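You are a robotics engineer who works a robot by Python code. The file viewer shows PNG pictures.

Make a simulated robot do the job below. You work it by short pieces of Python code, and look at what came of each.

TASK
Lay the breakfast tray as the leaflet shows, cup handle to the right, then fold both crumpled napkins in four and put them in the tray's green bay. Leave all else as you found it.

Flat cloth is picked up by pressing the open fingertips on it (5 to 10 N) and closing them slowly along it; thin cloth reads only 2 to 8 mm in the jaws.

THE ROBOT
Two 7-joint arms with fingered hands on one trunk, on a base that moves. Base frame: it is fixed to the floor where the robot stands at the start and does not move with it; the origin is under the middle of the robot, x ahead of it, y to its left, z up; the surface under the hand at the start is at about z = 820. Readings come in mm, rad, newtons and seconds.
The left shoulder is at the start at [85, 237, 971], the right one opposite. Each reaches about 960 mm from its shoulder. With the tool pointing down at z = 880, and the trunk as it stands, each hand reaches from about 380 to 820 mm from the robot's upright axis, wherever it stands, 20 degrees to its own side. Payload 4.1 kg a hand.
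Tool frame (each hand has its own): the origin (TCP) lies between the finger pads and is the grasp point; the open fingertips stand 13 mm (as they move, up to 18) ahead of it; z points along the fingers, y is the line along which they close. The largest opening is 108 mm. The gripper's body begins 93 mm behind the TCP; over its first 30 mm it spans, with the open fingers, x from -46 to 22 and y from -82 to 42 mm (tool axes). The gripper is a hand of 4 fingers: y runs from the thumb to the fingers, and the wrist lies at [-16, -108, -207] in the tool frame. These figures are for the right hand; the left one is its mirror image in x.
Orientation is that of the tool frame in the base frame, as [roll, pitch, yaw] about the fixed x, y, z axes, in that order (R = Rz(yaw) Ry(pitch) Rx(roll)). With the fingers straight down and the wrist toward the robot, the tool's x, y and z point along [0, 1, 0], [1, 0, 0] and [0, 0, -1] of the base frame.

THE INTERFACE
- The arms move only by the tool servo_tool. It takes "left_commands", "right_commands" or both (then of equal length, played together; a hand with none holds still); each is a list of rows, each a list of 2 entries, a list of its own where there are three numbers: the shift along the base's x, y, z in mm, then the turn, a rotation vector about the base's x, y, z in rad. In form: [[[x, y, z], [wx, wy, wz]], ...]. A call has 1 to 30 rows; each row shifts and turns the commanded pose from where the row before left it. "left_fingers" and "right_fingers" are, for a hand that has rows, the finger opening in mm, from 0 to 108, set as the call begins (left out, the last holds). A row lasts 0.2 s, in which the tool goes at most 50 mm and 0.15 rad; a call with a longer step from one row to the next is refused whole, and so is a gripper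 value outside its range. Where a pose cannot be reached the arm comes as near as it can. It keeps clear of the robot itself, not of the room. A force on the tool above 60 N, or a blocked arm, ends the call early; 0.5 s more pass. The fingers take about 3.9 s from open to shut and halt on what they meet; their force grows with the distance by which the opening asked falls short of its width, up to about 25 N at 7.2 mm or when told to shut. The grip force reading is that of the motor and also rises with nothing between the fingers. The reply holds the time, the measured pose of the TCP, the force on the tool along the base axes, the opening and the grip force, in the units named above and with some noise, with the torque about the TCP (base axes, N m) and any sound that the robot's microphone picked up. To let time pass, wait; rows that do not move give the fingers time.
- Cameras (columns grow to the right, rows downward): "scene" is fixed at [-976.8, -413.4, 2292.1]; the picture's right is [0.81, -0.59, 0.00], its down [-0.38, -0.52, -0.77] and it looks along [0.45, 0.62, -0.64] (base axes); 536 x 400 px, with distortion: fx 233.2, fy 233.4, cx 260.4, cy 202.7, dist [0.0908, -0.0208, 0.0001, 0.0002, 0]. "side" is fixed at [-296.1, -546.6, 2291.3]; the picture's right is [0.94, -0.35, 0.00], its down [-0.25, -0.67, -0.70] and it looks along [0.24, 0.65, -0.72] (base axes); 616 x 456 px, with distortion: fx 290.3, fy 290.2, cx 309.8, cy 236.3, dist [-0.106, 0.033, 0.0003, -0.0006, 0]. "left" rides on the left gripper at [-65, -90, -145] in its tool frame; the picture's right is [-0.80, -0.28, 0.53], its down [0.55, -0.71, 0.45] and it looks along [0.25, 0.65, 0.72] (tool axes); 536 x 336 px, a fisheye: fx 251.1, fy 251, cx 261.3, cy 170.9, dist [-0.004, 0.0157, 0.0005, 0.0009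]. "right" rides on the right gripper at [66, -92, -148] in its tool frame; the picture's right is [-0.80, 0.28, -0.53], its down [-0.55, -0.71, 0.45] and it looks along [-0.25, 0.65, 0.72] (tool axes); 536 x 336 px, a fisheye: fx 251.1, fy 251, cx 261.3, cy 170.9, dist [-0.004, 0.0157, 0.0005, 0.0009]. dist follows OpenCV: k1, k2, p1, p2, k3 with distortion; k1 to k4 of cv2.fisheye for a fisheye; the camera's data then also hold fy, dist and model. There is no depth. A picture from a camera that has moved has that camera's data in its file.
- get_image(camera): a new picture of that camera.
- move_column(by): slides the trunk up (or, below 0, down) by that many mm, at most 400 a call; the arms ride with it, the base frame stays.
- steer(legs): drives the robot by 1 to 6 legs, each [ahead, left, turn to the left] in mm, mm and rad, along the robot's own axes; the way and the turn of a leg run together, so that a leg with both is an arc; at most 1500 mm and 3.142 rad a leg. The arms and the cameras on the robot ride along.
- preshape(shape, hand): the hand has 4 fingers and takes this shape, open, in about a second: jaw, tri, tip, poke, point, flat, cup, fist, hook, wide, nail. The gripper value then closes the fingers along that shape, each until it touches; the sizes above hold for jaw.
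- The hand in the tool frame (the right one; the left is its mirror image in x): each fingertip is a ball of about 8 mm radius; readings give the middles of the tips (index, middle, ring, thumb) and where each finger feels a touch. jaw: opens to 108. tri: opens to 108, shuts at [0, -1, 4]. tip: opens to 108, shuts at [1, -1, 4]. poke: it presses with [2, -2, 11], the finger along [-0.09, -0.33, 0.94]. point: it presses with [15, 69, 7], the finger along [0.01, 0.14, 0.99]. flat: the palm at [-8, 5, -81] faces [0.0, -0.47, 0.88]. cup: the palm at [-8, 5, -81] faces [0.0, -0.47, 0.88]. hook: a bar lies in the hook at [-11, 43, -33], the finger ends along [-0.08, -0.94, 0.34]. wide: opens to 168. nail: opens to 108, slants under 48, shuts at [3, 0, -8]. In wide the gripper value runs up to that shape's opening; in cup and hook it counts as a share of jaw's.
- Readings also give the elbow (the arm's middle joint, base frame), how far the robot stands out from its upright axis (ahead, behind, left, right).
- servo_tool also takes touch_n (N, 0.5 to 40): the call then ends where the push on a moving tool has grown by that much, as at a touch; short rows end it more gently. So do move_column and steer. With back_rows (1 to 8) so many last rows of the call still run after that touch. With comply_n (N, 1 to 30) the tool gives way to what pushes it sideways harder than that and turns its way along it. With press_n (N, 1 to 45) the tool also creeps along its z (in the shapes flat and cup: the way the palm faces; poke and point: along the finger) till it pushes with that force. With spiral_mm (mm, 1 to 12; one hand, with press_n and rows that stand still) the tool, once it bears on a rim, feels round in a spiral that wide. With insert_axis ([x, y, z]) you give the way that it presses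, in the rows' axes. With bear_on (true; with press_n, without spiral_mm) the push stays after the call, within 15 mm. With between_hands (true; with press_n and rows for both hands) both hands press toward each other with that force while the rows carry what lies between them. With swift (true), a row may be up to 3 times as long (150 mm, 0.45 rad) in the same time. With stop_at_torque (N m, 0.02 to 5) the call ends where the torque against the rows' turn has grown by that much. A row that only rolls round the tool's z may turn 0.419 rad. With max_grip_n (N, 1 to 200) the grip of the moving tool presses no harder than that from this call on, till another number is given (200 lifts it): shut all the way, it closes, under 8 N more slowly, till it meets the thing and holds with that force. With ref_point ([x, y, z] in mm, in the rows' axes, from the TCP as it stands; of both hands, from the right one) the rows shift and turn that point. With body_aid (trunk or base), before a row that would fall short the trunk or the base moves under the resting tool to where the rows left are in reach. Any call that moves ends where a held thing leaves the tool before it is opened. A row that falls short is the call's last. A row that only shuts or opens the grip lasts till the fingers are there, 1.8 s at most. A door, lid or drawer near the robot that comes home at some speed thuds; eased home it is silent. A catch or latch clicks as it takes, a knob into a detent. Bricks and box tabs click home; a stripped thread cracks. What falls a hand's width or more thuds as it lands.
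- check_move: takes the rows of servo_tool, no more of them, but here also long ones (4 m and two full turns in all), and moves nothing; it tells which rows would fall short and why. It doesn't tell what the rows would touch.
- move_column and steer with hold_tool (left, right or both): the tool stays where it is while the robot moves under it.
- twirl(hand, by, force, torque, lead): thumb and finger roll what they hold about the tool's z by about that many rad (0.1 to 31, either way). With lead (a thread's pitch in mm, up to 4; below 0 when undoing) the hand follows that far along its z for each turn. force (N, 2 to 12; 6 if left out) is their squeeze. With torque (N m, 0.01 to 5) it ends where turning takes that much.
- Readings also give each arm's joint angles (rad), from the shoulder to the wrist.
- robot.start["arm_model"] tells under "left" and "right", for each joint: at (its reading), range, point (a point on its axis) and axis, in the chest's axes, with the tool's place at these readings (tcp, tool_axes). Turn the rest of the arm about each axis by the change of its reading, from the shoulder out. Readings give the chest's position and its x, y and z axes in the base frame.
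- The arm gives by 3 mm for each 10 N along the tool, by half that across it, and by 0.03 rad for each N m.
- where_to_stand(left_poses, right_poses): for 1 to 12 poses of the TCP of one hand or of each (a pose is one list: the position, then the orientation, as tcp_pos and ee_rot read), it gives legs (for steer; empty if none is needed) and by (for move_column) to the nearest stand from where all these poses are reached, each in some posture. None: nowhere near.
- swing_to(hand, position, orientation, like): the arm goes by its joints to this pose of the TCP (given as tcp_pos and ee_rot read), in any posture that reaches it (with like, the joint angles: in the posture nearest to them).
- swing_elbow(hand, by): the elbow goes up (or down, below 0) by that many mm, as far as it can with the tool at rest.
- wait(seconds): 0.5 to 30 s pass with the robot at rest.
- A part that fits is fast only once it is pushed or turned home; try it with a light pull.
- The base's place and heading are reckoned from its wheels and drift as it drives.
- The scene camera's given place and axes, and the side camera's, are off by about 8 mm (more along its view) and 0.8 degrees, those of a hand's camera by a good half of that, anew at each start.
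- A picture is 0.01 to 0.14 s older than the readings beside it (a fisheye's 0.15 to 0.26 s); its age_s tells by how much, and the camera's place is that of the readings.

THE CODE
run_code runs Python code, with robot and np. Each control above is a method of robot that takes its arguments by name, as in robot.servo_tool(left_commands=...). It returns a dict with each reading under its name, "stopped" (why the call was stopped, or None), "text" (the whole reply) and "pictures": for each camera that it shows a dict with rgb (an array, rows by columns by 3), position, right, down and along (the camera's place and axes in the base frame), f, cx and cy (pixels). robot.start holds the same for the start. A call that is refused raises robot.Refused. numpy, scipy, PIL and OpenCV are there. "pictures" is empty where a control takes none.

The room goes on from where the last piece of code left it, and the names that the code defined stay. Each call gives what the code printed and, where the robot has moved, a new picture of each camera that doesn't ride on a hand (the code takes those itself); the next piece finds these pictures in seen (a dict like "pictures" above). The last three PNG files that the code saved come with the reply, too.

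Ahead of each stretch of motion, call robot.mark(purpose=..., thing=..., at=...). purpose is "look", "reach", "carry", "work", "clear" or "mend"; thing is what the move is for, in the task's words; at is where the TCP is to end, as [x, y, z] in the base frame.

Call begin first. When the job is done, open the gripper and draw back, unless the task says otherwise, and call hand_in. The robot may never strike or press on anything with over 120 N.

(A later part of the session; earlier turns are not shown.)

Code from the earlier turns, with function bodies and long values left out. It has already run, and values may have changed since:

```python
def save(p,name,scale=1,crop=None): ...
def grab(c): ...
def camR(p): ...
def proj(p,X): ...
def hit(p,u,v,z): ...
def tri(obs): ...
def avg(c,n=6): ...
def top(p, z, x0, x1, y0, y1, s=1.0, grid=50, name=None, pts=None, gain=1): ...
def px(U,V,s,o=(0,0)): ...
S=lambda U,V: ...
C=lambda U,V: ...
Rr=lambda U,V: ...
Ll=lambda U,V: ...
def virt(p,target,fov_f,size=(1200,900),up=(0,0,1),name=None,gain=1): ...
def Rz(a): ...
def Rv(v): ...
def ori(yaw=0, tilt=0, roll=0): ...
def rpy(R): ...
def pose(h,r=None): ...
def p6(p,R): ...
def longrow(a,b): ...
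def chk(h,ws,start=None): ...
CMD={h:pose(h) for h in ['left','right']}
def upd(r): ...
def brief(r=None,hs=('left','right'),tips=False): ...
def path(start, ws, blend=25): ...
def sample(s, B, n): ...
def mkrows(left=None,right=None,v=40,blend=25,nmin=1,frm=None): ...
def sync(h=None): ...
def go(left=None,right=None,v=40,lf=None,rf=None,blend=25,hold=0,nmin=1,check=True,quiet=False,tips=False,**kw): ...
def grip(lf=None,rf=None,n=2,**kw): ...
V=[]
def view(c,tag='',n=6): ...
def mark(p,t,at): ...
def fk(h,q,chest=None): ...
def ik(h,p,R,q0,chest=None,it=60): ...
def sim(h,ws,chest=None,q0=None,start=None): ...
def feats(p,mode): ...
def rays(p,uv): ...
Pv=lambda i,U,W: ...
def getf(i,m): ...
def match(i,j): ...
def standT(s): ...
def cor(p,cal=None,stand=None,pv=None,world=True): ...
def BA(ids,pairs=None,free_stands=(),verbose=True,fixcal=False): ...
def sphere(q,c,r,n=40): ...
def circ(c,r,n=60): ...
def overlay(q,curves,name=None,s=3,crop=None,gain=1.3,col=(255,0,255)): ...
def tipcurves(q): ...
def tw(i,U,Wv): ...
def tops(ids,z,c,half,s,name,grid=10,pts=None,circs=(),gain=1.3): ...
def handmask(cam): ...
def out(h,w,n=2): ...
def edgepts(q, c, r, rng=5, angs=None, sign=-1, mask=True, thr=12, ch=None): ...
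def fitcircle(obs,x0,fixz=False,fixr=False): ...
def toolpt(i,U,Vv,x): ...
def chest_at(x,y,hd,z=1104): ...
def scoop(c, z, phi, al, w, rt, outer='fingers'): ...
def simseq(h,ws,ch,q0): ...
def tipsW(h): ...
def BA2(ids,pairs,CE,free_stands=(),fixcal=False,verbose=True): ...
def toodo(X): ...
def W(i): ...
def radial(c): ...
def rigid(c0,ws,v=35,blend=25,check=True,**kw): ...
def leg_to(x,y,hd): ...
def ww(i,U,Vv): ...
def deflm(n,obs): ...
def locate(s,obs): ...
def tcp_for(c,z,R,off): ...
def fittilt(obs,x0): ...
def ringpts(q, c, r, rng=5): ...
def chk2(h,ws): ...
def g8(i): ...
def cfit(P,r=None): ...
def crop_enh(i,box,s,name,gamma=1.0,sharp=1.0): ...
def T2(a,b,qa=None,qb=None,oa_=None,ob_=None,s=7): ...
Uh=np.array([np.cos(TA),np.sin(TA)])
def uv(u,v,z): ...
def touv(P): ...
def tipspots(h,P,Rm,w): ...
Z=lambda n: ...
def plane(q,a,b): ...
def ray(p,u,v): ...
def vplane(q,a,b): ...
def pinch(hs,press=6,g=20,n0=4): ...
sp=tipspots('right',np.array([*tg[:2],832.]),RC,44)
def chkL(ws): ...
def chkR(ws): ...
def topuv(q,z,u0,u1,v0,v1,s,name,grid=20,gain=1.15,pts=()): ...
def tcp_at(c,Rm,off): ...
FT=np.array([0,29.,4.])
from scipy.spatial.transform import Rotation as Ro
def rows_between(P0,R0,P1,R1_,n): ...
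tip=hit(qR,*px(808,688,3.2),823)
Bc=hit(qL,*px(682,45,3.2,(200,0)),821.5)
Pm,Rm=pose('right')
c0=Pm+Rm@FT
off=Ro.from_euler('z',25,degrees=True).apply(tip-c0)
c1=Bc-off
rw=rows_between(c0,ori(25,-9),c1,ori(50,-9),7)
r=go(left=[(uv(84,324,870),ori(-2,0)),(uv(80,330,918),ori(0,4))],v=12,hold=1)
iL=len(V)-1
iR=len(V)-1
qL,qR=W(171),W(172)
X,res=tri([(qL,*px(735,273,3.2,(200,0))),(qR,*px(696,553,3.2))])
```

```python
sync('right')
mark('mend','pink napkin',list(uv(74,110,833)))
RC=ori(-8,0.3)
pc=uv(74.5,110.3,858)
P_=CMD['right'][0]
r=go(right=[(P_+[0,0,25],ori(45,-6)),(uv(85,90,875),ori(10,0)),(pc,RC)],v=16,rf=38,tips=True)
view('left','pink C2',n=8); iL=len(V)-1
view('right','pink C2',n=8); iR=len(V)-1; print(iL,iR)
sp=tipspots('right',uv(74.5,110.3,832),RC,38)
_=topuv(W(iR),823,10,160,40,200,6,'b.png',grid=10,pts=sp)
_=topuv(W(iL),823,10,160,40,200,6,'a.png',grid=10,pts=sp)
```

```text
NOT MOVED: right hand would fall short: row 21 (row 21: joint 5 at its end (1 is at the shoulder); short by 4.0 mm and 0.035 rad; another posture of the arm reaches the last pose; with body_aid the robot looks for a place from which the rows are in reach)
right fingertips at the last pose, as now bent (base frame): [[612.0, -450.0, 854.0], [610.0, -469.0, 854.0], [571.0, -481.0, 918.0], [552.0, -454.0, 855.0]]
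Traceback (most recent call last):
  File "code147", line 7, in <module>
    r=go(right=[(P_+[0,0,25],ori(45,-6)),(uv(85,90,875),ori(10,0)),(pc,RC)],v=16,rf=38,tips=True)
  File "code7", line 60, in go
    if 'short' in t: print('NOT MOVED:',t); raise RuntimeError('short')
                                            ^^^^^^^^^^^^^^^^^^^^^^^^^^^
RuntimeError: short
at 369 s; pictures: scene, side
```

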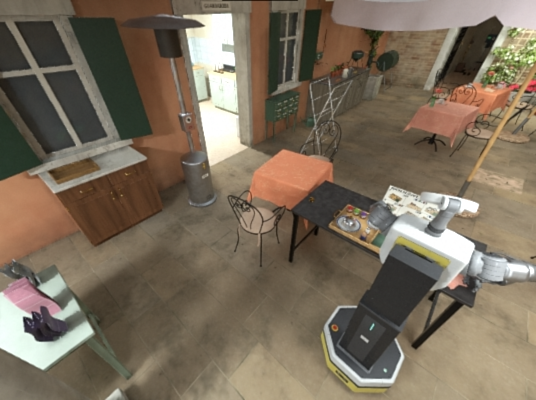

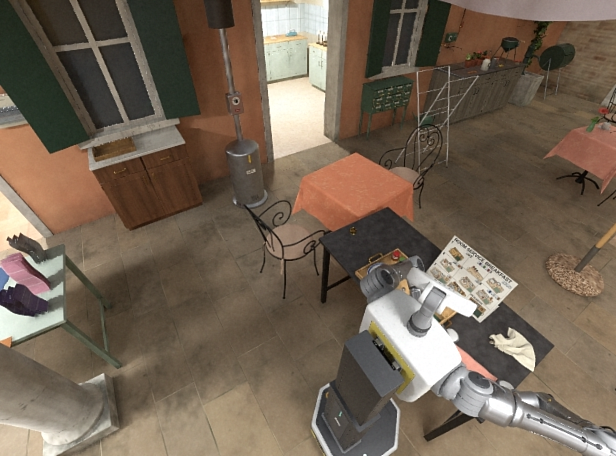

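```python
for yw in (-8,-4,0,4,8):
    Rr=ori(yw,0.3)
    print(yw,chkR([(P_+[0,0,25],ori(45,-6)),(uv(85,90,875),ori(12,0)),(uv(74.5,110.3,858),Rr),(uv(74.5,110.3,833),Rr)]))
sim('right',[(P_+[0,0,25],ori(45,-6)),(uv(85,90,875),ori(12,0)),(uv(74.5,110.3,858),ori(0,0.3)),(uv(74.5,110.3,833),ori(0,0.3))])
```

```text
-8 right hand would fall short: row 3, 4 (row 3: joint 5 at its end (1 is at the shoulder); short by 15.0 mm and 0.175 rad; another posture of the arm reaches the last pose;
-4 right hand would fall short: row 3, 4 (row 3: joint 5 at its end (1 is at the shoulder); short by 13.0 mm and 0.122 rad; another posture of the arm reaches the last pose;
0 right hand would fall short: row 3, 4 (row 3: joint 5 at its end (1 is at the shoulder); short by 9.0 mm and 0.052 rad; another posture of the arm reaches the last pose; 
4 right hand would fall short: row 3, 4 (row 3: joint 5 at its end (1 is at the shoulder); short by 7.0 mm and 0.035 rad; another posture of the arm reaches the last pose; 
8 right hand would fall short: row 4 (row 4: joint 5 at its end (1 is at the shoulder); short by 21.0 mm and 0.0 rad; another posture of the arm reaches the last pose; with
right [ 646. -518.  863.] err 0.0 q [ 1.05  1.33 -1.76  1.83 -2.17  0.3  -2.63] elbow [ 500. -791. 1328.] wrist [ 596. -591. 1080.]
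right [ 597. -474.  875.] err 0.0 q [ 0.56  1.25 -1.16  2.24 -2.82  1.07 -1.75] elbow [ 448. -809. 1233.] wrist [ 495. -512. 1082.]
right [ 583. -456.  858.] err 18.1 q [ 0.48  1.11 -1.1   2.26 -2.84  1.33 -1.61] elbow [ 444. -788. 1179.] wrist [ 471. -471. 1069.]
right [ 583. -456.  833.] err 28.9 q [ 0.52  1.09 -1.2   2.21 -2.84  1.3  -1.54] elbow [ 455. -780. 1178.] wrist [ 469. -470. 1047.]
at 369 s; pictures: scene, side
```

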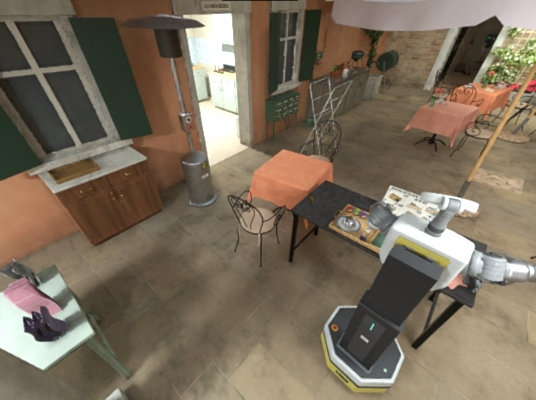

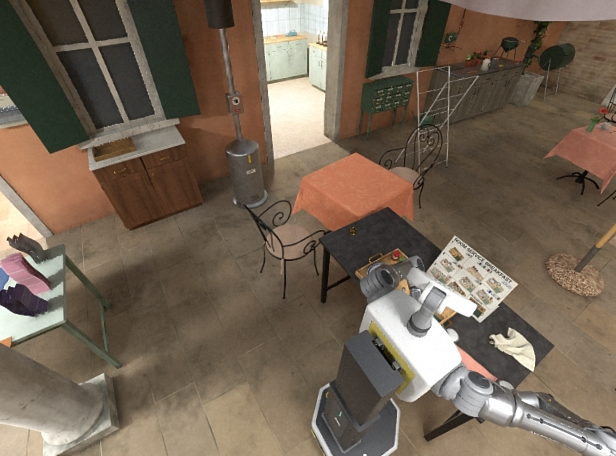

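```python
for dz in (30,50,70,90):
    D3=np.array([0,0,dz]); Rr=ori(-8,0.3)
    print(dz,chkR([(P_+[0,0,25]+D3,ori(45,-6)),(uv(85,90,875)+D3,ori(12,0)),(uv(74.5,110.3,858)+D3,Rr),(uv(74.5,110.3,833)+D3,Rr),(uv(180,95,950)+D3,ori(20,0)),(uv(150,60,836)+D3,ori(30,0))]))
    print('   ',chkL([(uv(80,330,915)+D3,ori(0,0)),(uv(150,350,965)+D3,ori(0,0)),(uv(50,322,836)+D3,ori(0,0))]))
q_=np.array([0.52,1.09,-1.2,2.21,-2.84,1.3,-1.54])
for q0 in ([0.9,1.1,-1.6,2.2,-2.6,1.1,-1.6],[1.3,1.2,-1.9,2.2,-2.2,1.0,-1.8],[0.3,1.3,-0.8,2.2,-2.5,1.4,-1.8]):
    print(ik('right',uv(74.5,110.3,833),ori(-8,0.3),np.array(q0)))
```

```text
30 every row is in reach
    every row is in reach
50 every row is in reach
    every row is in reach
70 every row is in reach
    every row is in reach
90 every row is in reach
    every row is in reach
(array([ 0.92428904,  1.01970567, -1.6891614 ,  2.19122372, -2.84234   ,
        1.39482531, -1.08343416]), np.float64(17.237502279551794), array([[ 225.34786   , -428.99388   , 1337.2208    ],
       [ 254.66584083, -496.0786287 , 1345.27214475],
       [ 337.43197705, -570.72468933, 1317.5840092 ],
       [ 541.53152502, -724.8193228 , 1231.47286145],
       [ 552.07941299, -634.90999305, 1168.56920025],
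       [ 469.13195345, -455.62728057, 1043.52322507],
       [ 499.06497354, -461.62669485,  997.76751591]]))
(array([ 1.07457039,  0.96433743, -1.8798908 ,  2.18266416, -2.84234   ,
        1.38014846, -0.93084885]), np.float64(12.388664488198915), array([[ 225.34786   , -428.99388   , 1337.2208    ],
       [ 256.27889409, -494.97530673, 1347.919181  ],
       [ 348.25716468, -560.6134506 , 1327.41122823],
       [ 571.4513504 , -694.54244344, 1256.24519424],
       [ 571.97725406, -610.62080635, 1184.77083548],
       [ 469.83155216, -456.04350519, 1042.18652525],
       [ 500.74335845, -462.06923882,  997.08971629]]))
(array([ 0.58912451,  1.05216998, -1.27372544,  2.20386039, -2.84234   ,
        1.41517131, -1.38553715]), np.float64(27.02480062781827), array([[ 225.34786   , -428.99388   , 1337.2208    ],
       [ 249.67563074, -498.43656091, 1340.47585776],
       [ 311.65969205, -584.57557099, 1296.58118302],
       [ 472.17509328, -765.14084371, 1176.38649611],
       [ 504.49652447, -669.74799861, 1131.58231774],
       [ 467.99335911, -455.01113295, 1046.63709104],
       [ 496.01153163, -459.94790185,  999.56095224]]))
at 369 s; pictures: scene, side
```

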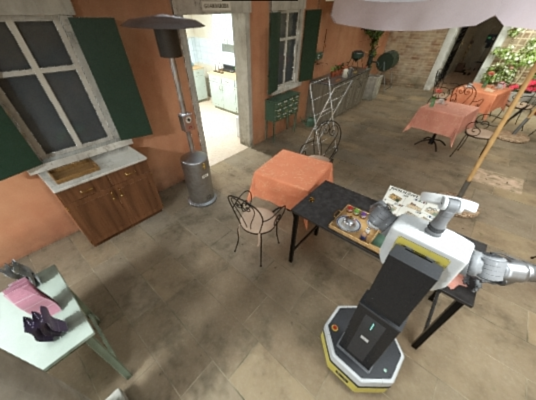

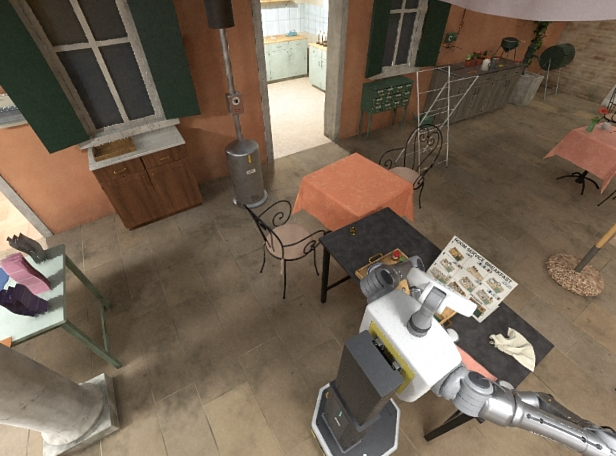

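```python
r=go(right=[(P_+[0,0,28],ori(45,-6)),(uv(85,90,905),ori(12,0)),(uv(74.5,110.3,915),RC)],v=18,rf=38)
r=robot.move_column(by=-55,hold_tool='left'); upd(r); brief(r)
sync('left'); sync('right')
view('left','pink C2',n=8); iL=len(V)-1
view('right','pink C2',n=8); iR=len(V)-1; print(iL,iR,touv(pose('right')[0]))
sp=tipspots('right',uv(74.5,110.3,832),RC,38)
_=topuv(W(iR),823,10,160,40,200,6,'b.png',grid=10,pts=sp)
_=topuv(W(iL),823,10,160,40,200,6,'a.png',grid=10,pts=sp)
```

```text
t 373.1 stopped: None | base [124.8, -274.6, 0.171] chest z 1337.9
  right [ 582.2 -455.6  915. ] rot [ 0.1 -0.3 -8.3] F [-0.8, 1.6, -2.2] T [0.03, -0.18, -0.13] w 36.8 g 0.1 q [0.66, 1.143, -1.171, 2.377, -2.791, 1.531, -1.414] elb [479.0, -777.0, 1220.0]
   > right joints allow a turn about the tool's z of: [5.934, -2.094]
  err right [-0.4  0.7  0. ] [ 0.002 -0.001 -0.005]
t 374.6 stopped: None | base [124.8, -274.6, 0.171] chest z 1282.1
  left [ 541.1 -239.8  915.5] rot [ 0.3 -3.6 -0. ] F [-0.3, 2.0, 2.1] T [-0.22, 0.18, -0.33] w 0.0 g 20.0 q [1.098, 0.443, -1.765, 2.344, 0.237, -1.794, 1.988] elb [495.0, 106.0, 1129.0]
  right [ 581.5 -455.5  860.1] rot [ 0.1 -0.3 -8.2] F [-1.3, -0.7, -0.4] T [0.07, -0.14, 0.37] w 36.8 g 0.0 q [0.663, 1.145, -1.173, 2.379, -2.789, 1.534, -1.412] elb [480.0, -777.0, 1165.0]
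173 174 [ 73.6 111.3 860.1]
at 375 s; pictures: scene, side, b.png, a.png
```

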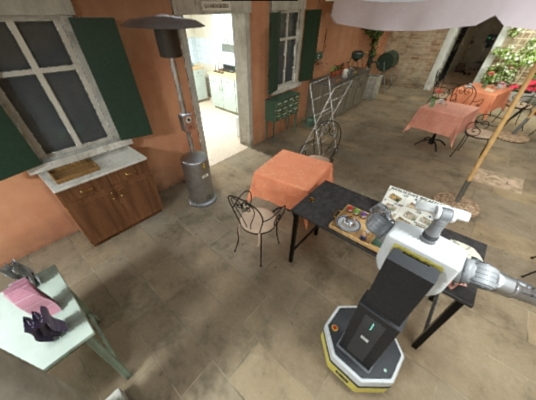

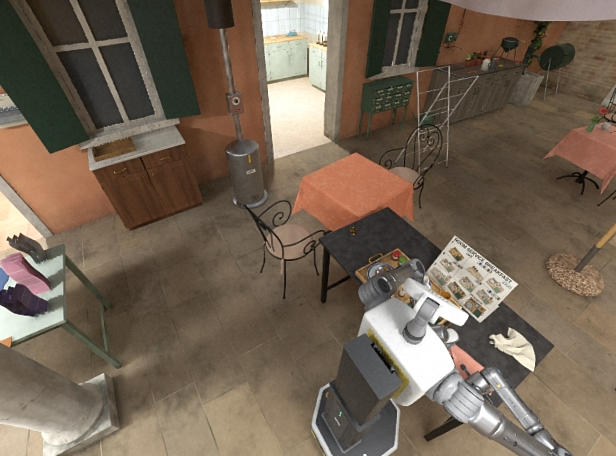

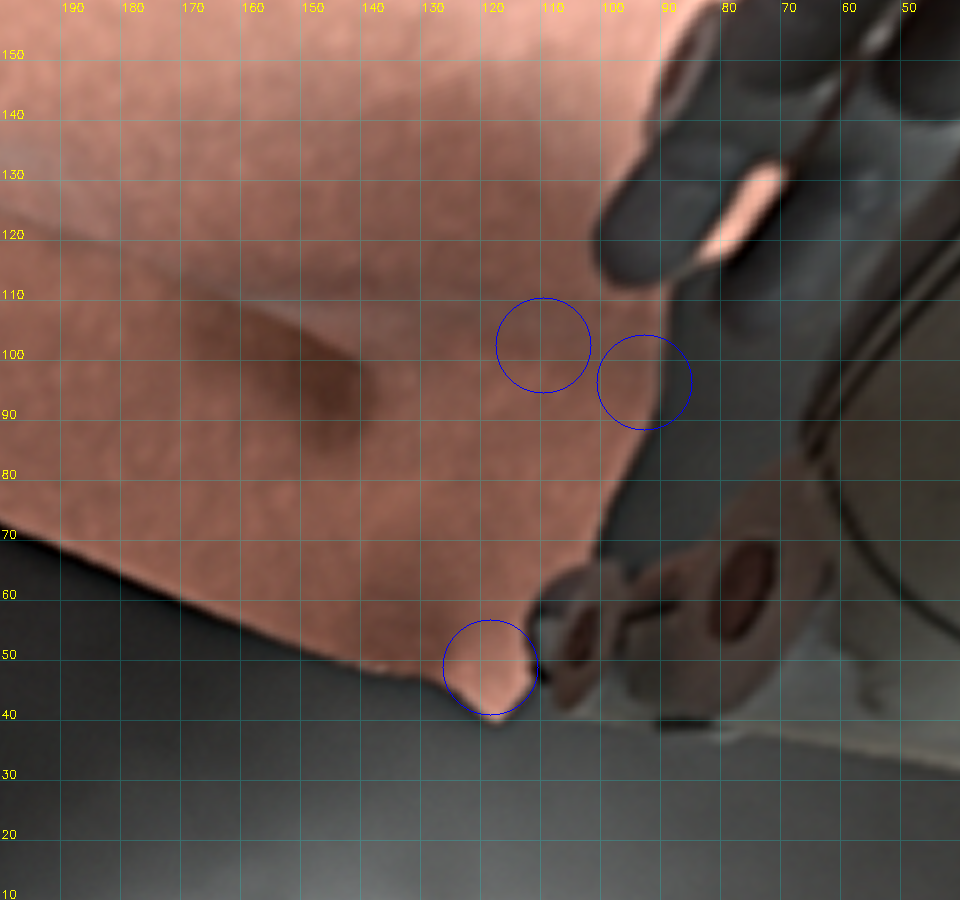

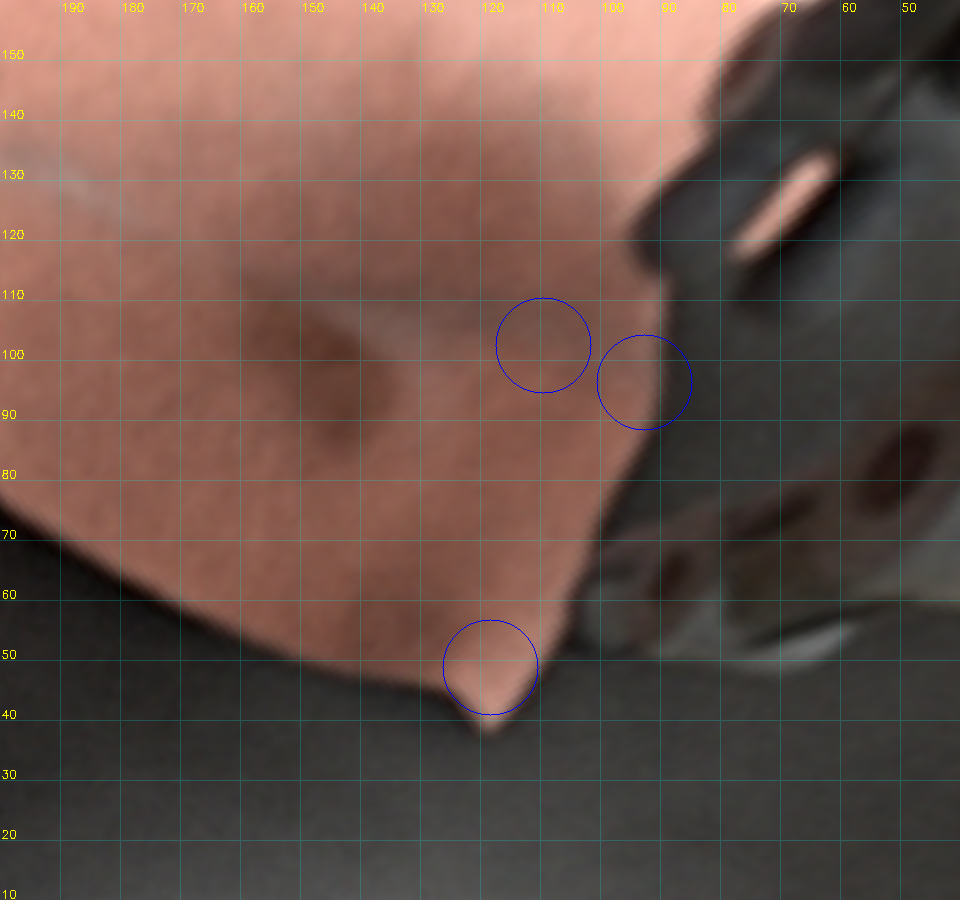

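```python
RC=ori(-8,0.3)
r=go(right=[(uv(77.5,111.5,837),RC)],v=12)
r=robot.servo_tool(right_commands=Z(6),press_n=7); upd(r); brief(r,['right'],True)
r=robot.servo_tool(right_commands=Z(3),right_fingers=22,press_n=7,max_grip_n=14); upd(r); brief(r,['right'],True)
view('right','pink C half',n=6); iR=len(V)-1; print(iR)
crop_enh(iR,(160,140,320,300),6,'b.png',1,0.8)
view('left','pink C half',n=6); iL=len(V)-1
crop_enh(iL,(390,50,500,160),7,'a.png',1,0.8)
```

```text
t 375.9 stopped: None | base [124.8, -274.6, 0.171] chest z 1282.1
  right [ 585.7 -455.3  837.1] rot [ 0.  -0.2 -8.2] F [0.5, -0.1, -0.2] T [0.02, -0.05, 0.21] w 36.8 g 0.0 q [0.639, 1.121, -1.196, 2.327, -2.836, 1.496, -1.414] elb [477.0, -774.0, 1153.0]
   > right joints allow a turn about the tool's z of: [5.934, -2.094]
  err right [ 0.5 -0.8  0.1] [ 0.     0.002 -0.003]
t 377.6 stopped: None | base [124.8, -274.6, 0.171] chest z 1282.1
  right [ 586.1 -454.7  833.7] rot [-0.2 -0.3 -8.2] F [1.1, 0.6, 7.0] T [-0.03, -0.07, 0.11] w 36.8 g 0.0 q [0.637, 1.114, -1.199, 2.316, -2.841, 1.494, -1.417] elb [478.0, -772.0, 1151.0]
    tips [[9.3, 25.9, 5.4], [-9.3, 27.3, 4.9], [-26.9, -7.4, -59.7], [-2.6, -28.3, 3.4]]
   > left_mean force: [-0.21, 2.07, 1.58]
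   > right_mean force: [0.97, 0.0, 5.31]
   > right joints allow a turn about the tool's z of: [5.934, -2.269]
t 379.9 stopped: None | base [124.8, -274.6, 0.171] chest z 1282.1
  right [ 586.1 -454.6  832.5] rot [-0.3  0.  -8.2] F [1.3, -0.6, 7.6] T [-0.14, -0.05, 0.07] w 12.8 g 0.5 q [0.637, 1.11, -1.199, 2.311, -2.838, 1.494, -1.417] elb [478.0, -772.0, 1150.0]
    tips [[9.4, 9.5, 3.0], [-8.8, 13.0, 2.5], [-27.9, -6.8, -62.6], [0.8, -9.1, 1.1]]
   > left_mean force: [-0.16, 2.14, 1.32]
   > right_mean force: [1.52, -0.12, 8.33]
   > right joints allow a turn about the tool's z of: [5.934, -2.269]
175
at 380 s; pictures: scene, side, b.png, a.png
```

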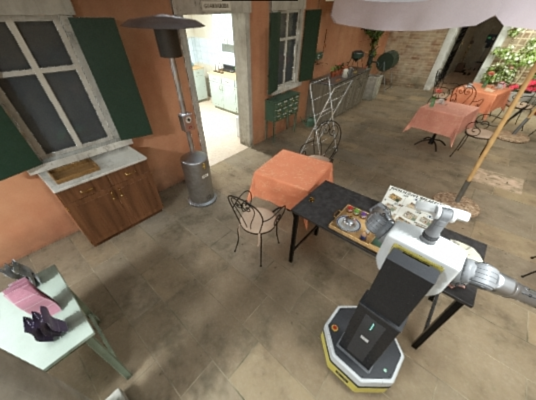

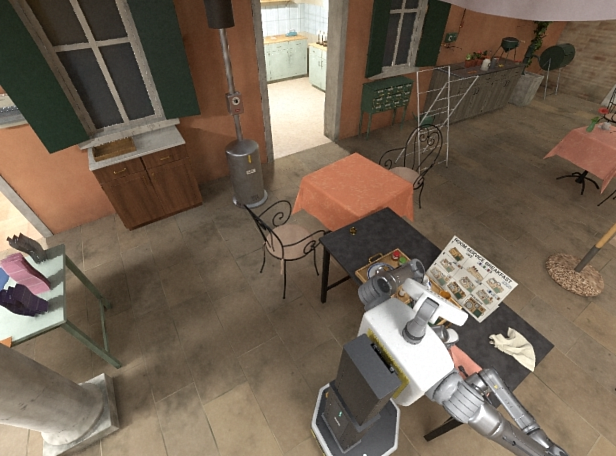

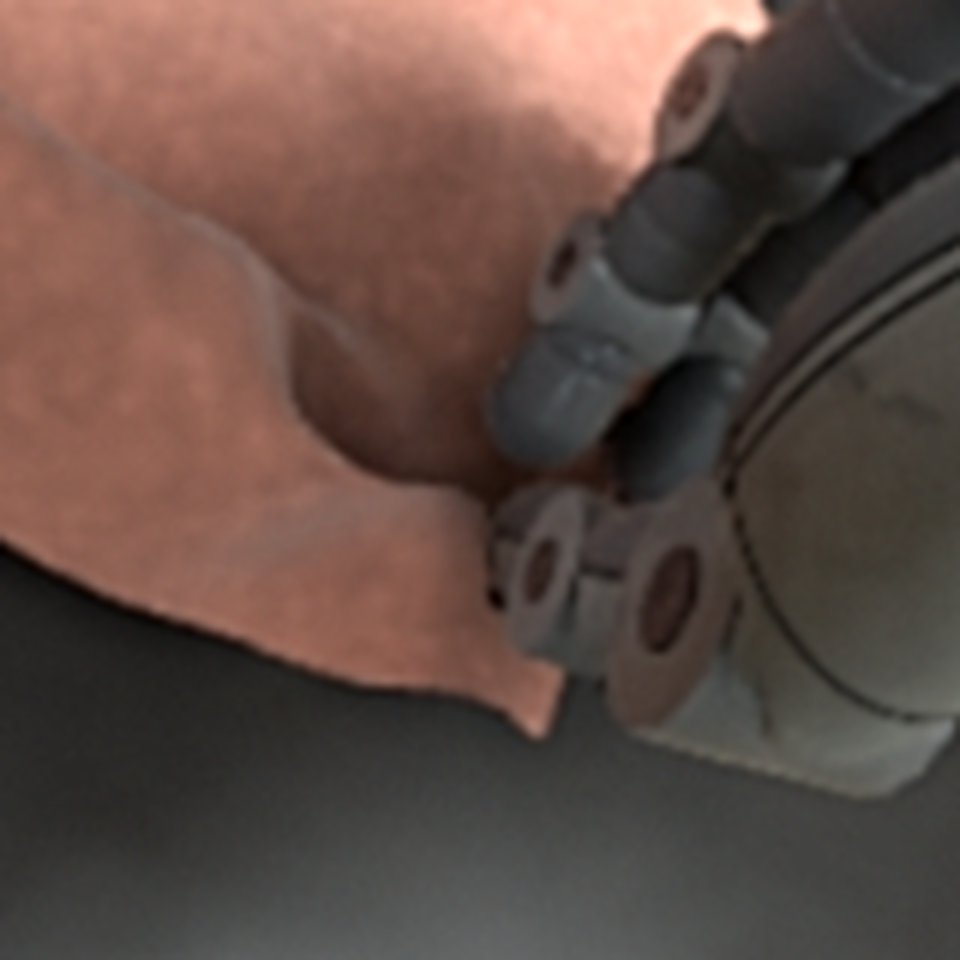

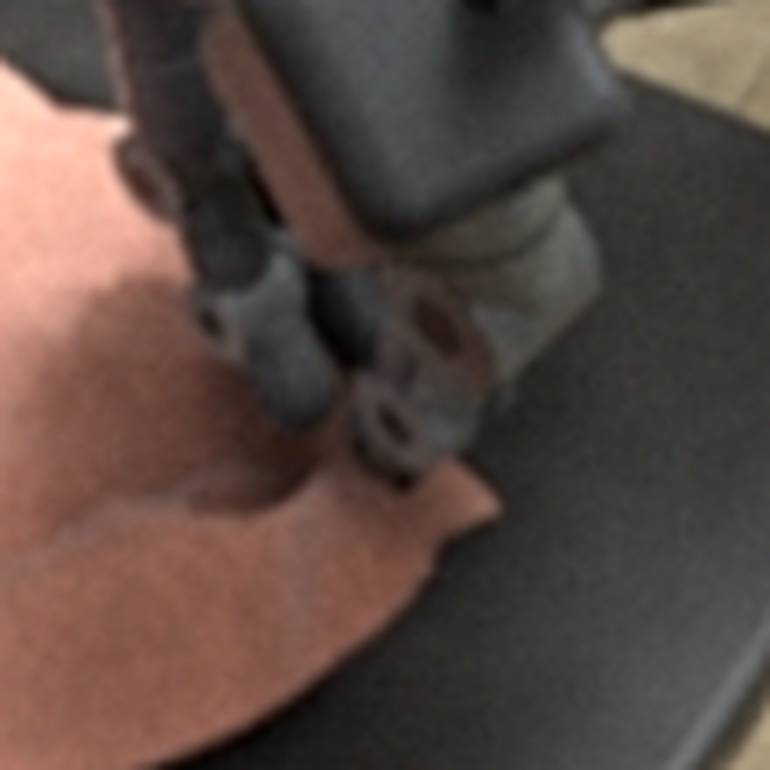

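```python
sync('right')
RC=ori(-8,1.0)
r=go(right=[(uv(78,111.5,850),RC)],v=8)
r=out('right',48,2)
view('left','pink C2',n=8); iL=len(V)-1
view('right','pink C2',n=8); iR=len(V)-1; print(iL,iR,touv(pose('right')[0]))
sp=tipspots('right',uv(78,111.5,832),RC,48)
_=topuv(W(iR),823,10,160,40,200,6,'b.png',grid=10,pts=sp)
_=topuv(W(iL),823,10,160,20,200,6,'a.png',grid=10,pts=sp)
```

```text
t 381.1 stopped: stopped in row 5 (right hand): the held thing left the tool; the commanded pose is now the measured one | base [124.8, -274.6, 0.171] chest z 1282.1
  right [ 584.7 -454.9  844.5] rot [-0.2 -0.9 -7.7] F [1.3, 0.3, 0.1] T [0.0, 0.05, 0.11] w 21.1 g 0.1 q [0.646, 1.124, -1.194, 2.347, -2.838, 1.515, -1.417] elb [479.0, -774.0, 1156.0]
   > right joints allow a turn about the tool's z of: [5.934, -2.094]
   > stopped in row 5 (right hand): the held thing left the tool; the commanded pose is now the measured one
  err right [-1.  -0.5 -5.5] [-0.003  0.002  0.005]
177 178 [ 77.1 111.3 844.3]
at 383 s; pictures: scene, side, b.png, a.png
```

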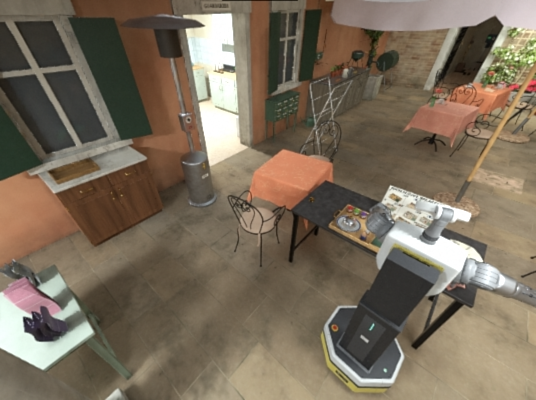

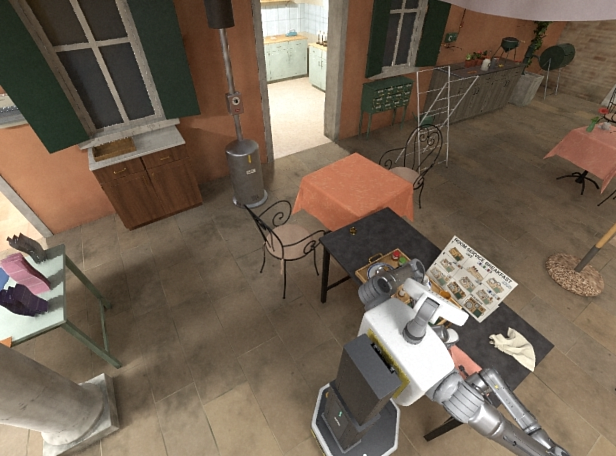

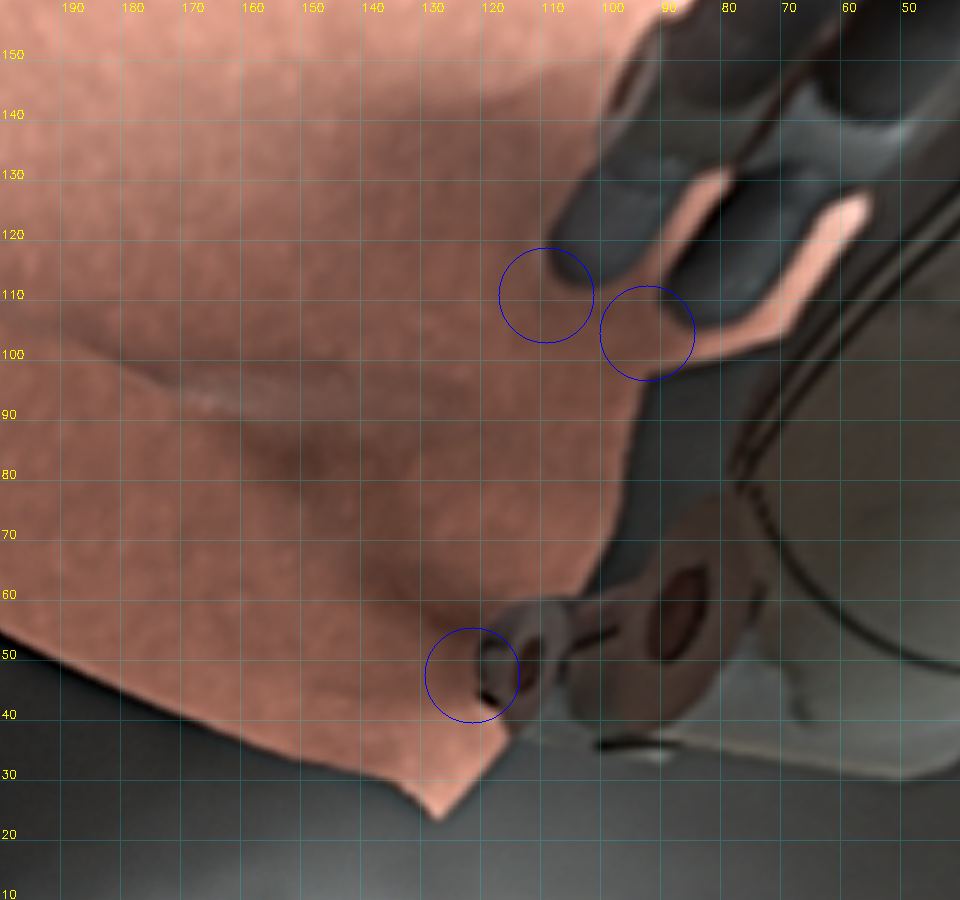

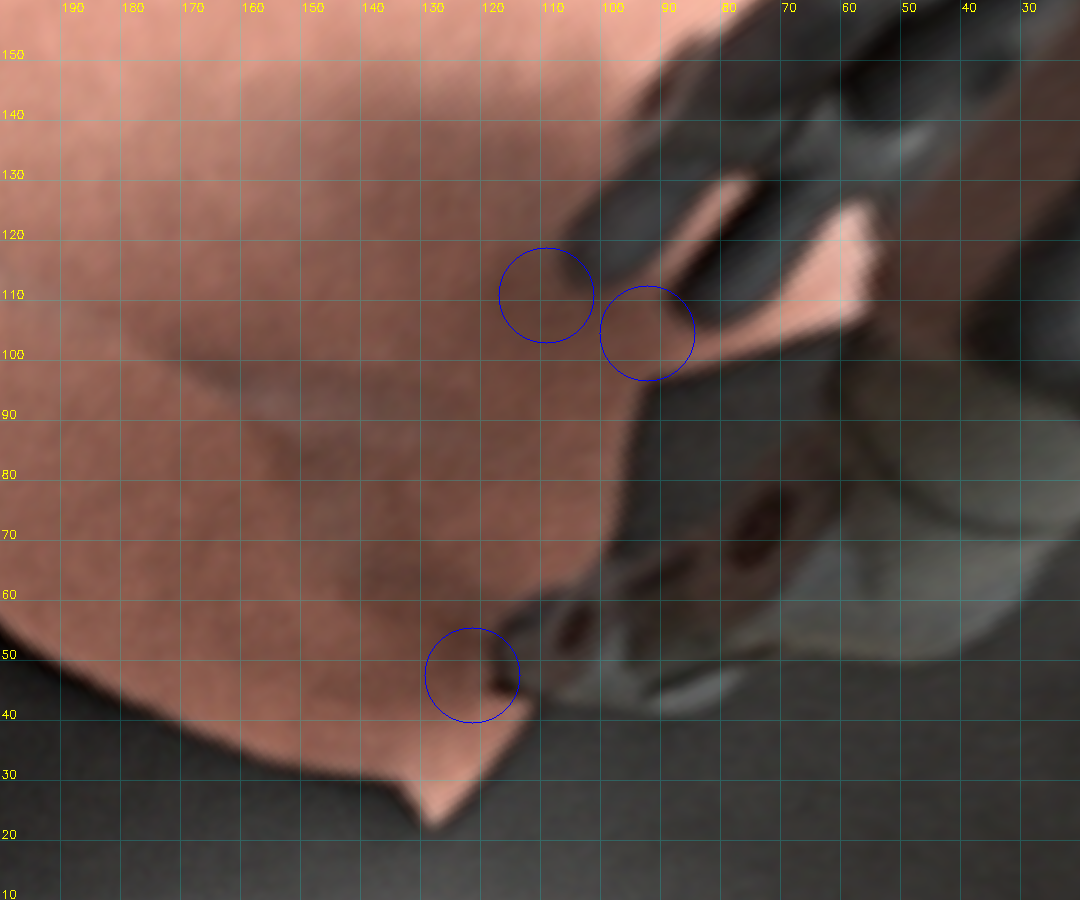

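```python
RC=ori(-8,0.85)
r=go(right=[(uv(60,116.5,848),RC)],v=5,rf=39,nmin=4)
r=go(right=[(uv(58.5,117,837),RC)],v=8)
r=robot.servo_tool(right_commands=Z(6),press_n=7); upd(r); brief(r,['right'],True)
r=robot.servo_tool(right_commands=Z(3),right_fingers=24,press_n=7,max_grip_n=14); upd(r); brief(r,['right'],True)
view('right','pink C half',n=6); iR=len(V)-1; print(iR)
crop_enh(iR,(160,140,320,300),6,'b.png',1,0.8)
view('left','pink C half',n=6); iL=len(V)-1
crop_enh(iL,(400,50,510,160),7,'a.png',1,0.8)
```

```text
t 384.3 stopped: None | base [124.8, -274.6, 0.171] chest z 1282.1
  right [ 567.5 -453.   848. ] rot [-0.2 -0.9 -7.7] F [0.5, 1.4, -0.2] T [-0.07, 0.08, 0.01] w 40.4 g 0.0 q [0.632, 1.119, -1.201, 2.396, -2.859, 1.562, -1.398] elb [476.0, -774.0, 1151.0]
   > right joints allow a turn about the tool's z of: [5.934, -2.094]
  err right [0.4 0.3 0. ] [-0.003 -0.     0.005]
t 385.6 stopped: None | base [124.8, -274.6, 0.171] chest z 1282.1
  right [ 565.8 -454.   837.7] rot [ 0.  -1.  -8.2] F [1.0, 1.7, -1.1] T [-0.27, 0.03, -0.03] w 40.4 g 0.0 q [0.806, 1.112, -1.442, 2.377, -2.868, 1.536, -1.23] elb [509.0, -756.0, 1178.0]
   > right joints allow a turn about the tool's z of: [5.934, 0.0]
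  err right [ 0.3 -0.8  0.7] [-0.    -0.003 -0.003]
t 387.3 stopped: None | base [124.8, -274.6, 0.171] chest z 1282.1
  right [ 566.  -453.4  833.6] rot [-0.1 -0.6 -8.1] F [0.2, -0.1, 7.8] T [-0.29, 0.19, 0.18] w 39.0 g 0.0 q [0.803, 1.107, -1.443, 2.363, -2.864, 1.525, -1.234] elb [509.0, -755.0, 1176.0]
    tips [[8.7, 27.1, 4.2], [-8.3, 26.7, 4.6], [-27.8, -6.7, -60.4], [-1.9, -27.4, 3.4]]
   > left_mean force: [-0.94, 1.97, 2.86]
   > right_mean force: [0.0, 0.49, 5.84]
   > right joints allow a turn about the tool's z of: [5.934, 0.0]
t 389.2 stopped: None | base [124.8, -274.6, 0.171] chest z 1282.2
  right [ 566.6 -453.3  832.4] rot [ 0.  -1.1 -8.2] F [3.1, 1.0, 7.5] T [-0.18, 0.11, 0.12] w 14.2 g 0.9 q [0.798, 1.103, -1.445, 2.363, -2.88, 1.531, -1.229] elb [509.0, -755.0, 1174.0]
    tips [[9.3, 11.5, 3.1], [-8.9, 11.8, 4.3], [-27.1, -6.4, -67.8], [1.4, -10.2, 0.7]]
   > left_mean force: [-0.29, 2.08, 1.61]
   > right_mean force: [2.13, 0.86, 4.57]
   > right joints allow a turn about the tool's z of: [5.934, 0.0]
179
at 389 s; pictures: scene, side, b.png, a.png
```

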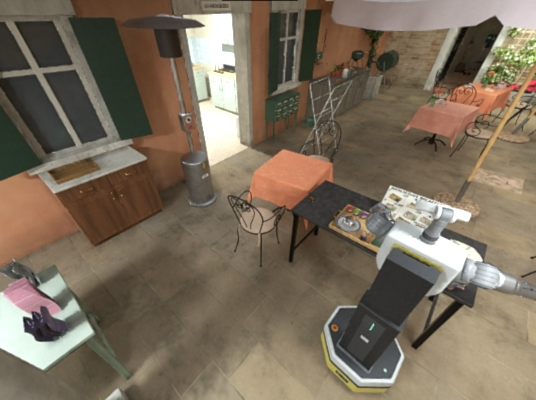

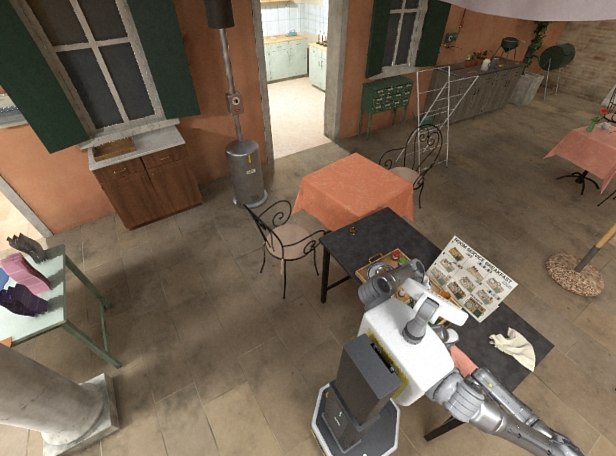

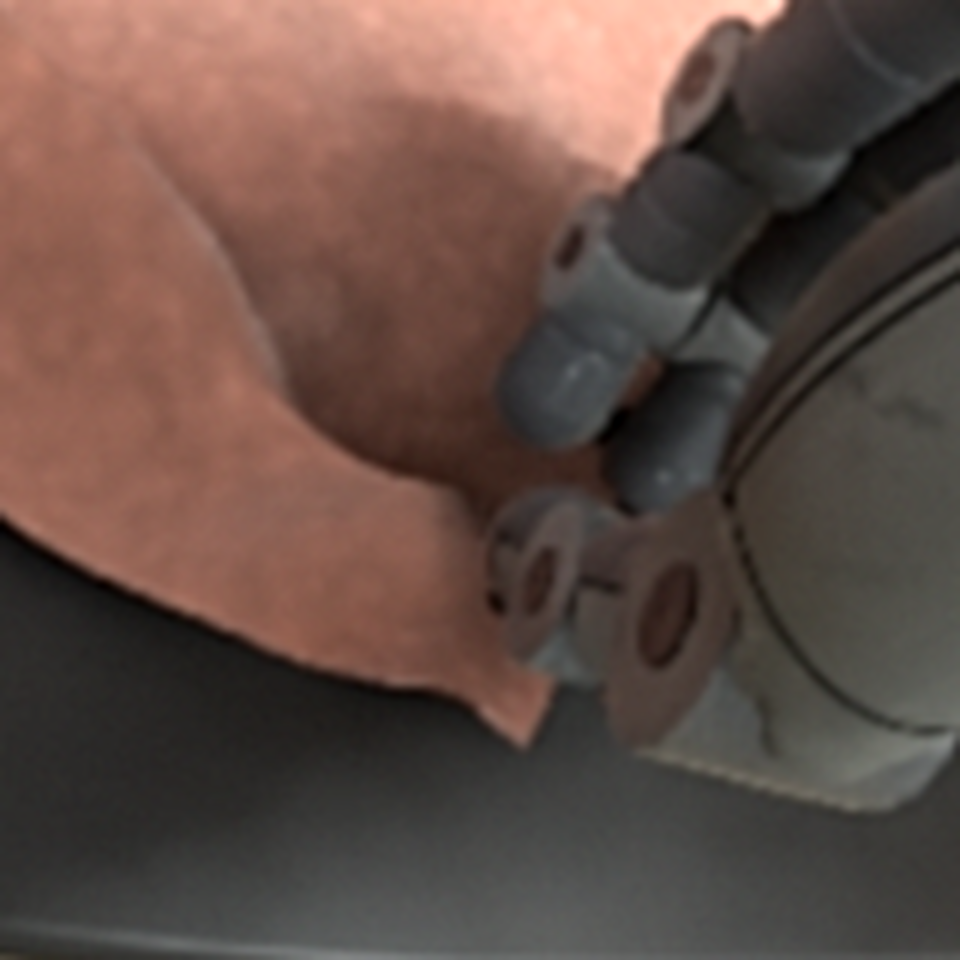

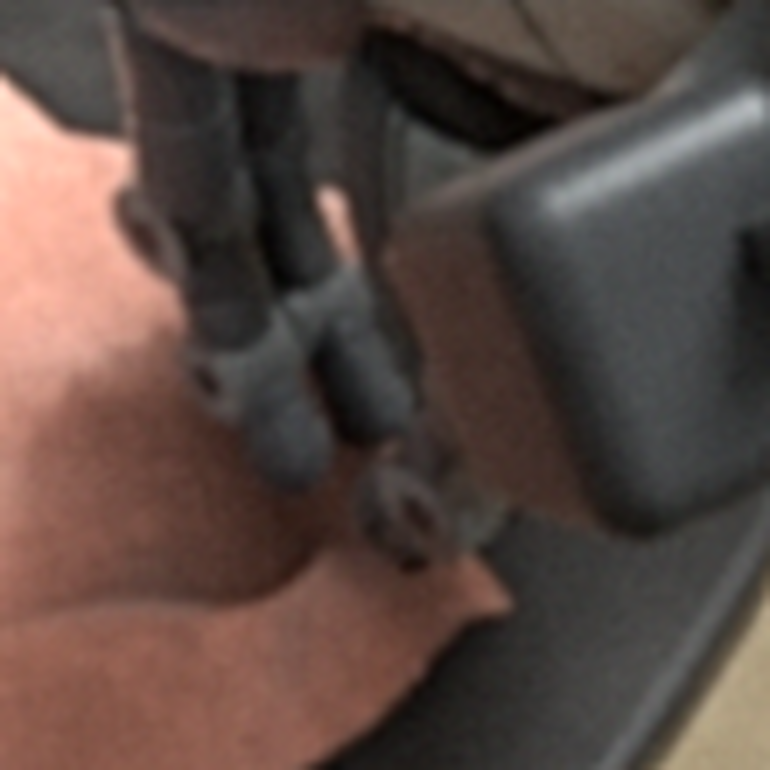

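```python
qR,qL=W(179),W(180)
X,res=tri([(qL,*px(513,607,7,(400,50))),(qR,*px(527,748,6,(160,140)))]); print('tip',touv(X),res)
X,res=tri([(qL,*px(325,545,7,(400,50))),(qR,*px(455,490,6,(160,140)))]); print('ridge',touv(X),res)
print([touv(t) for t in tipsW('right')])
X,res=tri([(W(176),*px(502,510,7,(390,50))),(W(175),*px(538,740,6,(160,140)))]); print('tip prev',touv(X),res)
```

```text
tip [ 31.3 116.5 815. ] [array([-0.1, -0. ]), array([0.1, 0.2])]
ridge [ 58.3 133.9 828.6] [array([-0.1, -0.1]), array([-0. ,  0.3])]
[array([ 73.6, 121.3, 829.5]), array([ 67.5, 104.1, 828.3]), array([ 42.8,  94. , 900.1]), array([ 50.5, 121.5, 831.5])]
tip prev [ 49.7 113.2 822.1] [array([-0.1,  0. ]), array([0.1, 0.1])]
at 389 s; pictures: none, as the robot has not moved
```

```python
sync('right')
for bk,dz in ((50,0),(70,0),(70,30),(90,30),(90,50)):
    D3=np.array([*(bk*Uh),dz]); Rr=ori(-8,0.5)
    print(bk,dz,chkR([(uv(58,117,850)+D3,Rr),(uv(45,120,833)+D3,Rr),(uv(20,128,833)+D3,Rr),(uv(100,90,1110)+D3,ori(15,-10)),(uv(320,90,900)+D3,ori(15,0)),(uv(130,70,836)+D3,ori(15,0))]))
    print('   ',chkL([(uv(80,330,915)+D3,ori(0,0)),(uv(100,340,1130)+D3,ori(0,-10)),(uv(330,340,910)+D3,ori(0,0)),(uv(110,335,836)+D3,ori(0,0))]))
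```

```text
50 0 every row is in reach
    every row is in reach
70 0 every row is in reach
    every row is in reach
70 30 every row is in reach
    every row is in reach
90 30 every row is in reach
    every row is in reach
90 50 every row is in reach
    every row is in reach
at 389 s; pictures: scene, side
```

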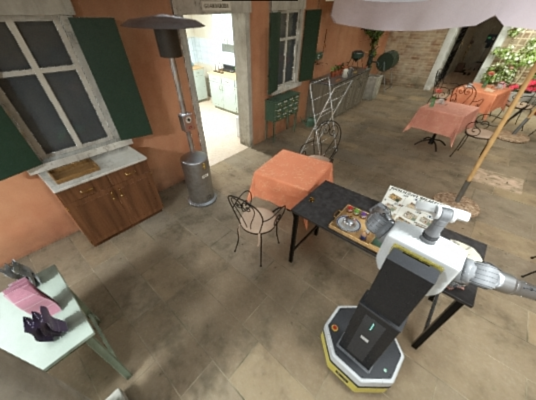

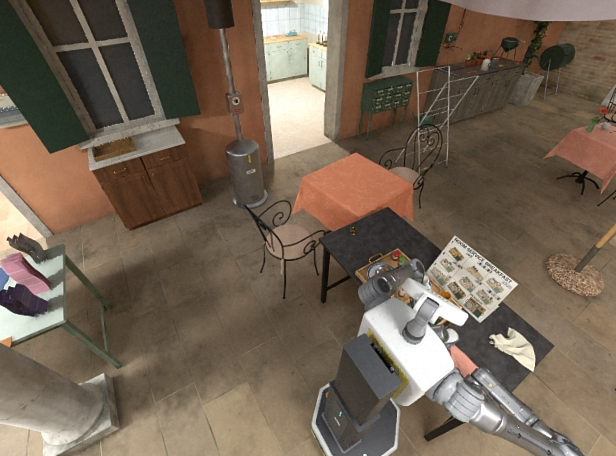

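```python
RC=ori(-8,0.5)
mark('mend','pink napkin',list(uv(48,120,850)))
P_=CMD['right'][0]
try: r=go(right=[(P_+[0,0,18],RC)],v=9)
except Exception as e: print(e)
r=out('right',42,2)
r=robot.steer(legs=[[-70,0,0]],hold_tool='both'); upd(r); brief(r)
sync('left'); sync('right')
view('left','pink C3',n=8); iL=len(V)-1
view('right','pink C3',n=8); iR=len(V)-1; print(iL,iR,touv(pose('right')[0]))
print('table corner',touv(hit(W(171),*px(1068,270,3.2,(200,0)),820)),touv(hit(W(iL),*px(1068,270,3.2,(200,0)),820)))
sp=tipspots('right',uv(48,121,832),RC,42)
_=topuv(W(iR),823,-20,140,40,200,6,'b.png',grid=10,pts=sp)
_=topuv(W(iL),823,-20,260,20,380,3,'a.png',grid=20,pts=sp)
```

```text
t 390.3 stopped: stopped in row 4 (right hand): the held thing left the tool; the commanded pose is now the measured one | base [124.7, -274.6, 0.171] chest z 1282.3
  right [ 566.1 -453.7  846. ] rot [-0.1 -0.3 -7.6] F [1.1, 1.4, -1.3] T [-0.16, -0.01, -0.08] w 20.8 g 0.1 q [0.913, 1.115, -1.539, 2.386, -2.826, 1.518, -1.173] elb [526.0, -747.0, 1201.0]
   > right joints allow a turn about the tool's z of: [5.934, -2.094]
   > stopped in row 4 (right hand): the held thing left the tool; the commanded pose is now the measured one
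  err right [-0.5 -0.4 -4.4] [-0.002  0.003  0.007]
t 394.6 stopped: None | base [56.9, -285.2, 0.169] chest z 1282.4
  left [ 542.9 -240.1  915.1] rot [ 0.4 -3.6 -0. ] F [-1.4, 1.3, 3.1] T [-0.09, 0.13, -0.05] w 0.0 g 19.8 q [1.14, 0.51, -1.689, 2.21, 0.302, -1.607, 1.89] elb [430.0, 113.0, 1154.0]
  right [ 568.3 -453.6  846. ] rot [-0.1 -0.3 -7.6] F [-1.2, 1.5, -1.9] T [-0.26, -0.39, -0.11] w 41.2 g 0.0 q [0.986, 1.101, -1.499, 2.203, -2.714, 1.377, -1.267] elb [474.0, -748.0, 1216.0]
181 182 [ 61.1 116.  846. ]
table corner [-2.0e-01  6.0e-01  8.2e+02] [ 1.5e+00 -3.0e-01  8.2e+02]
at 395 s; pictures: scene, side, b.png, a.png
```

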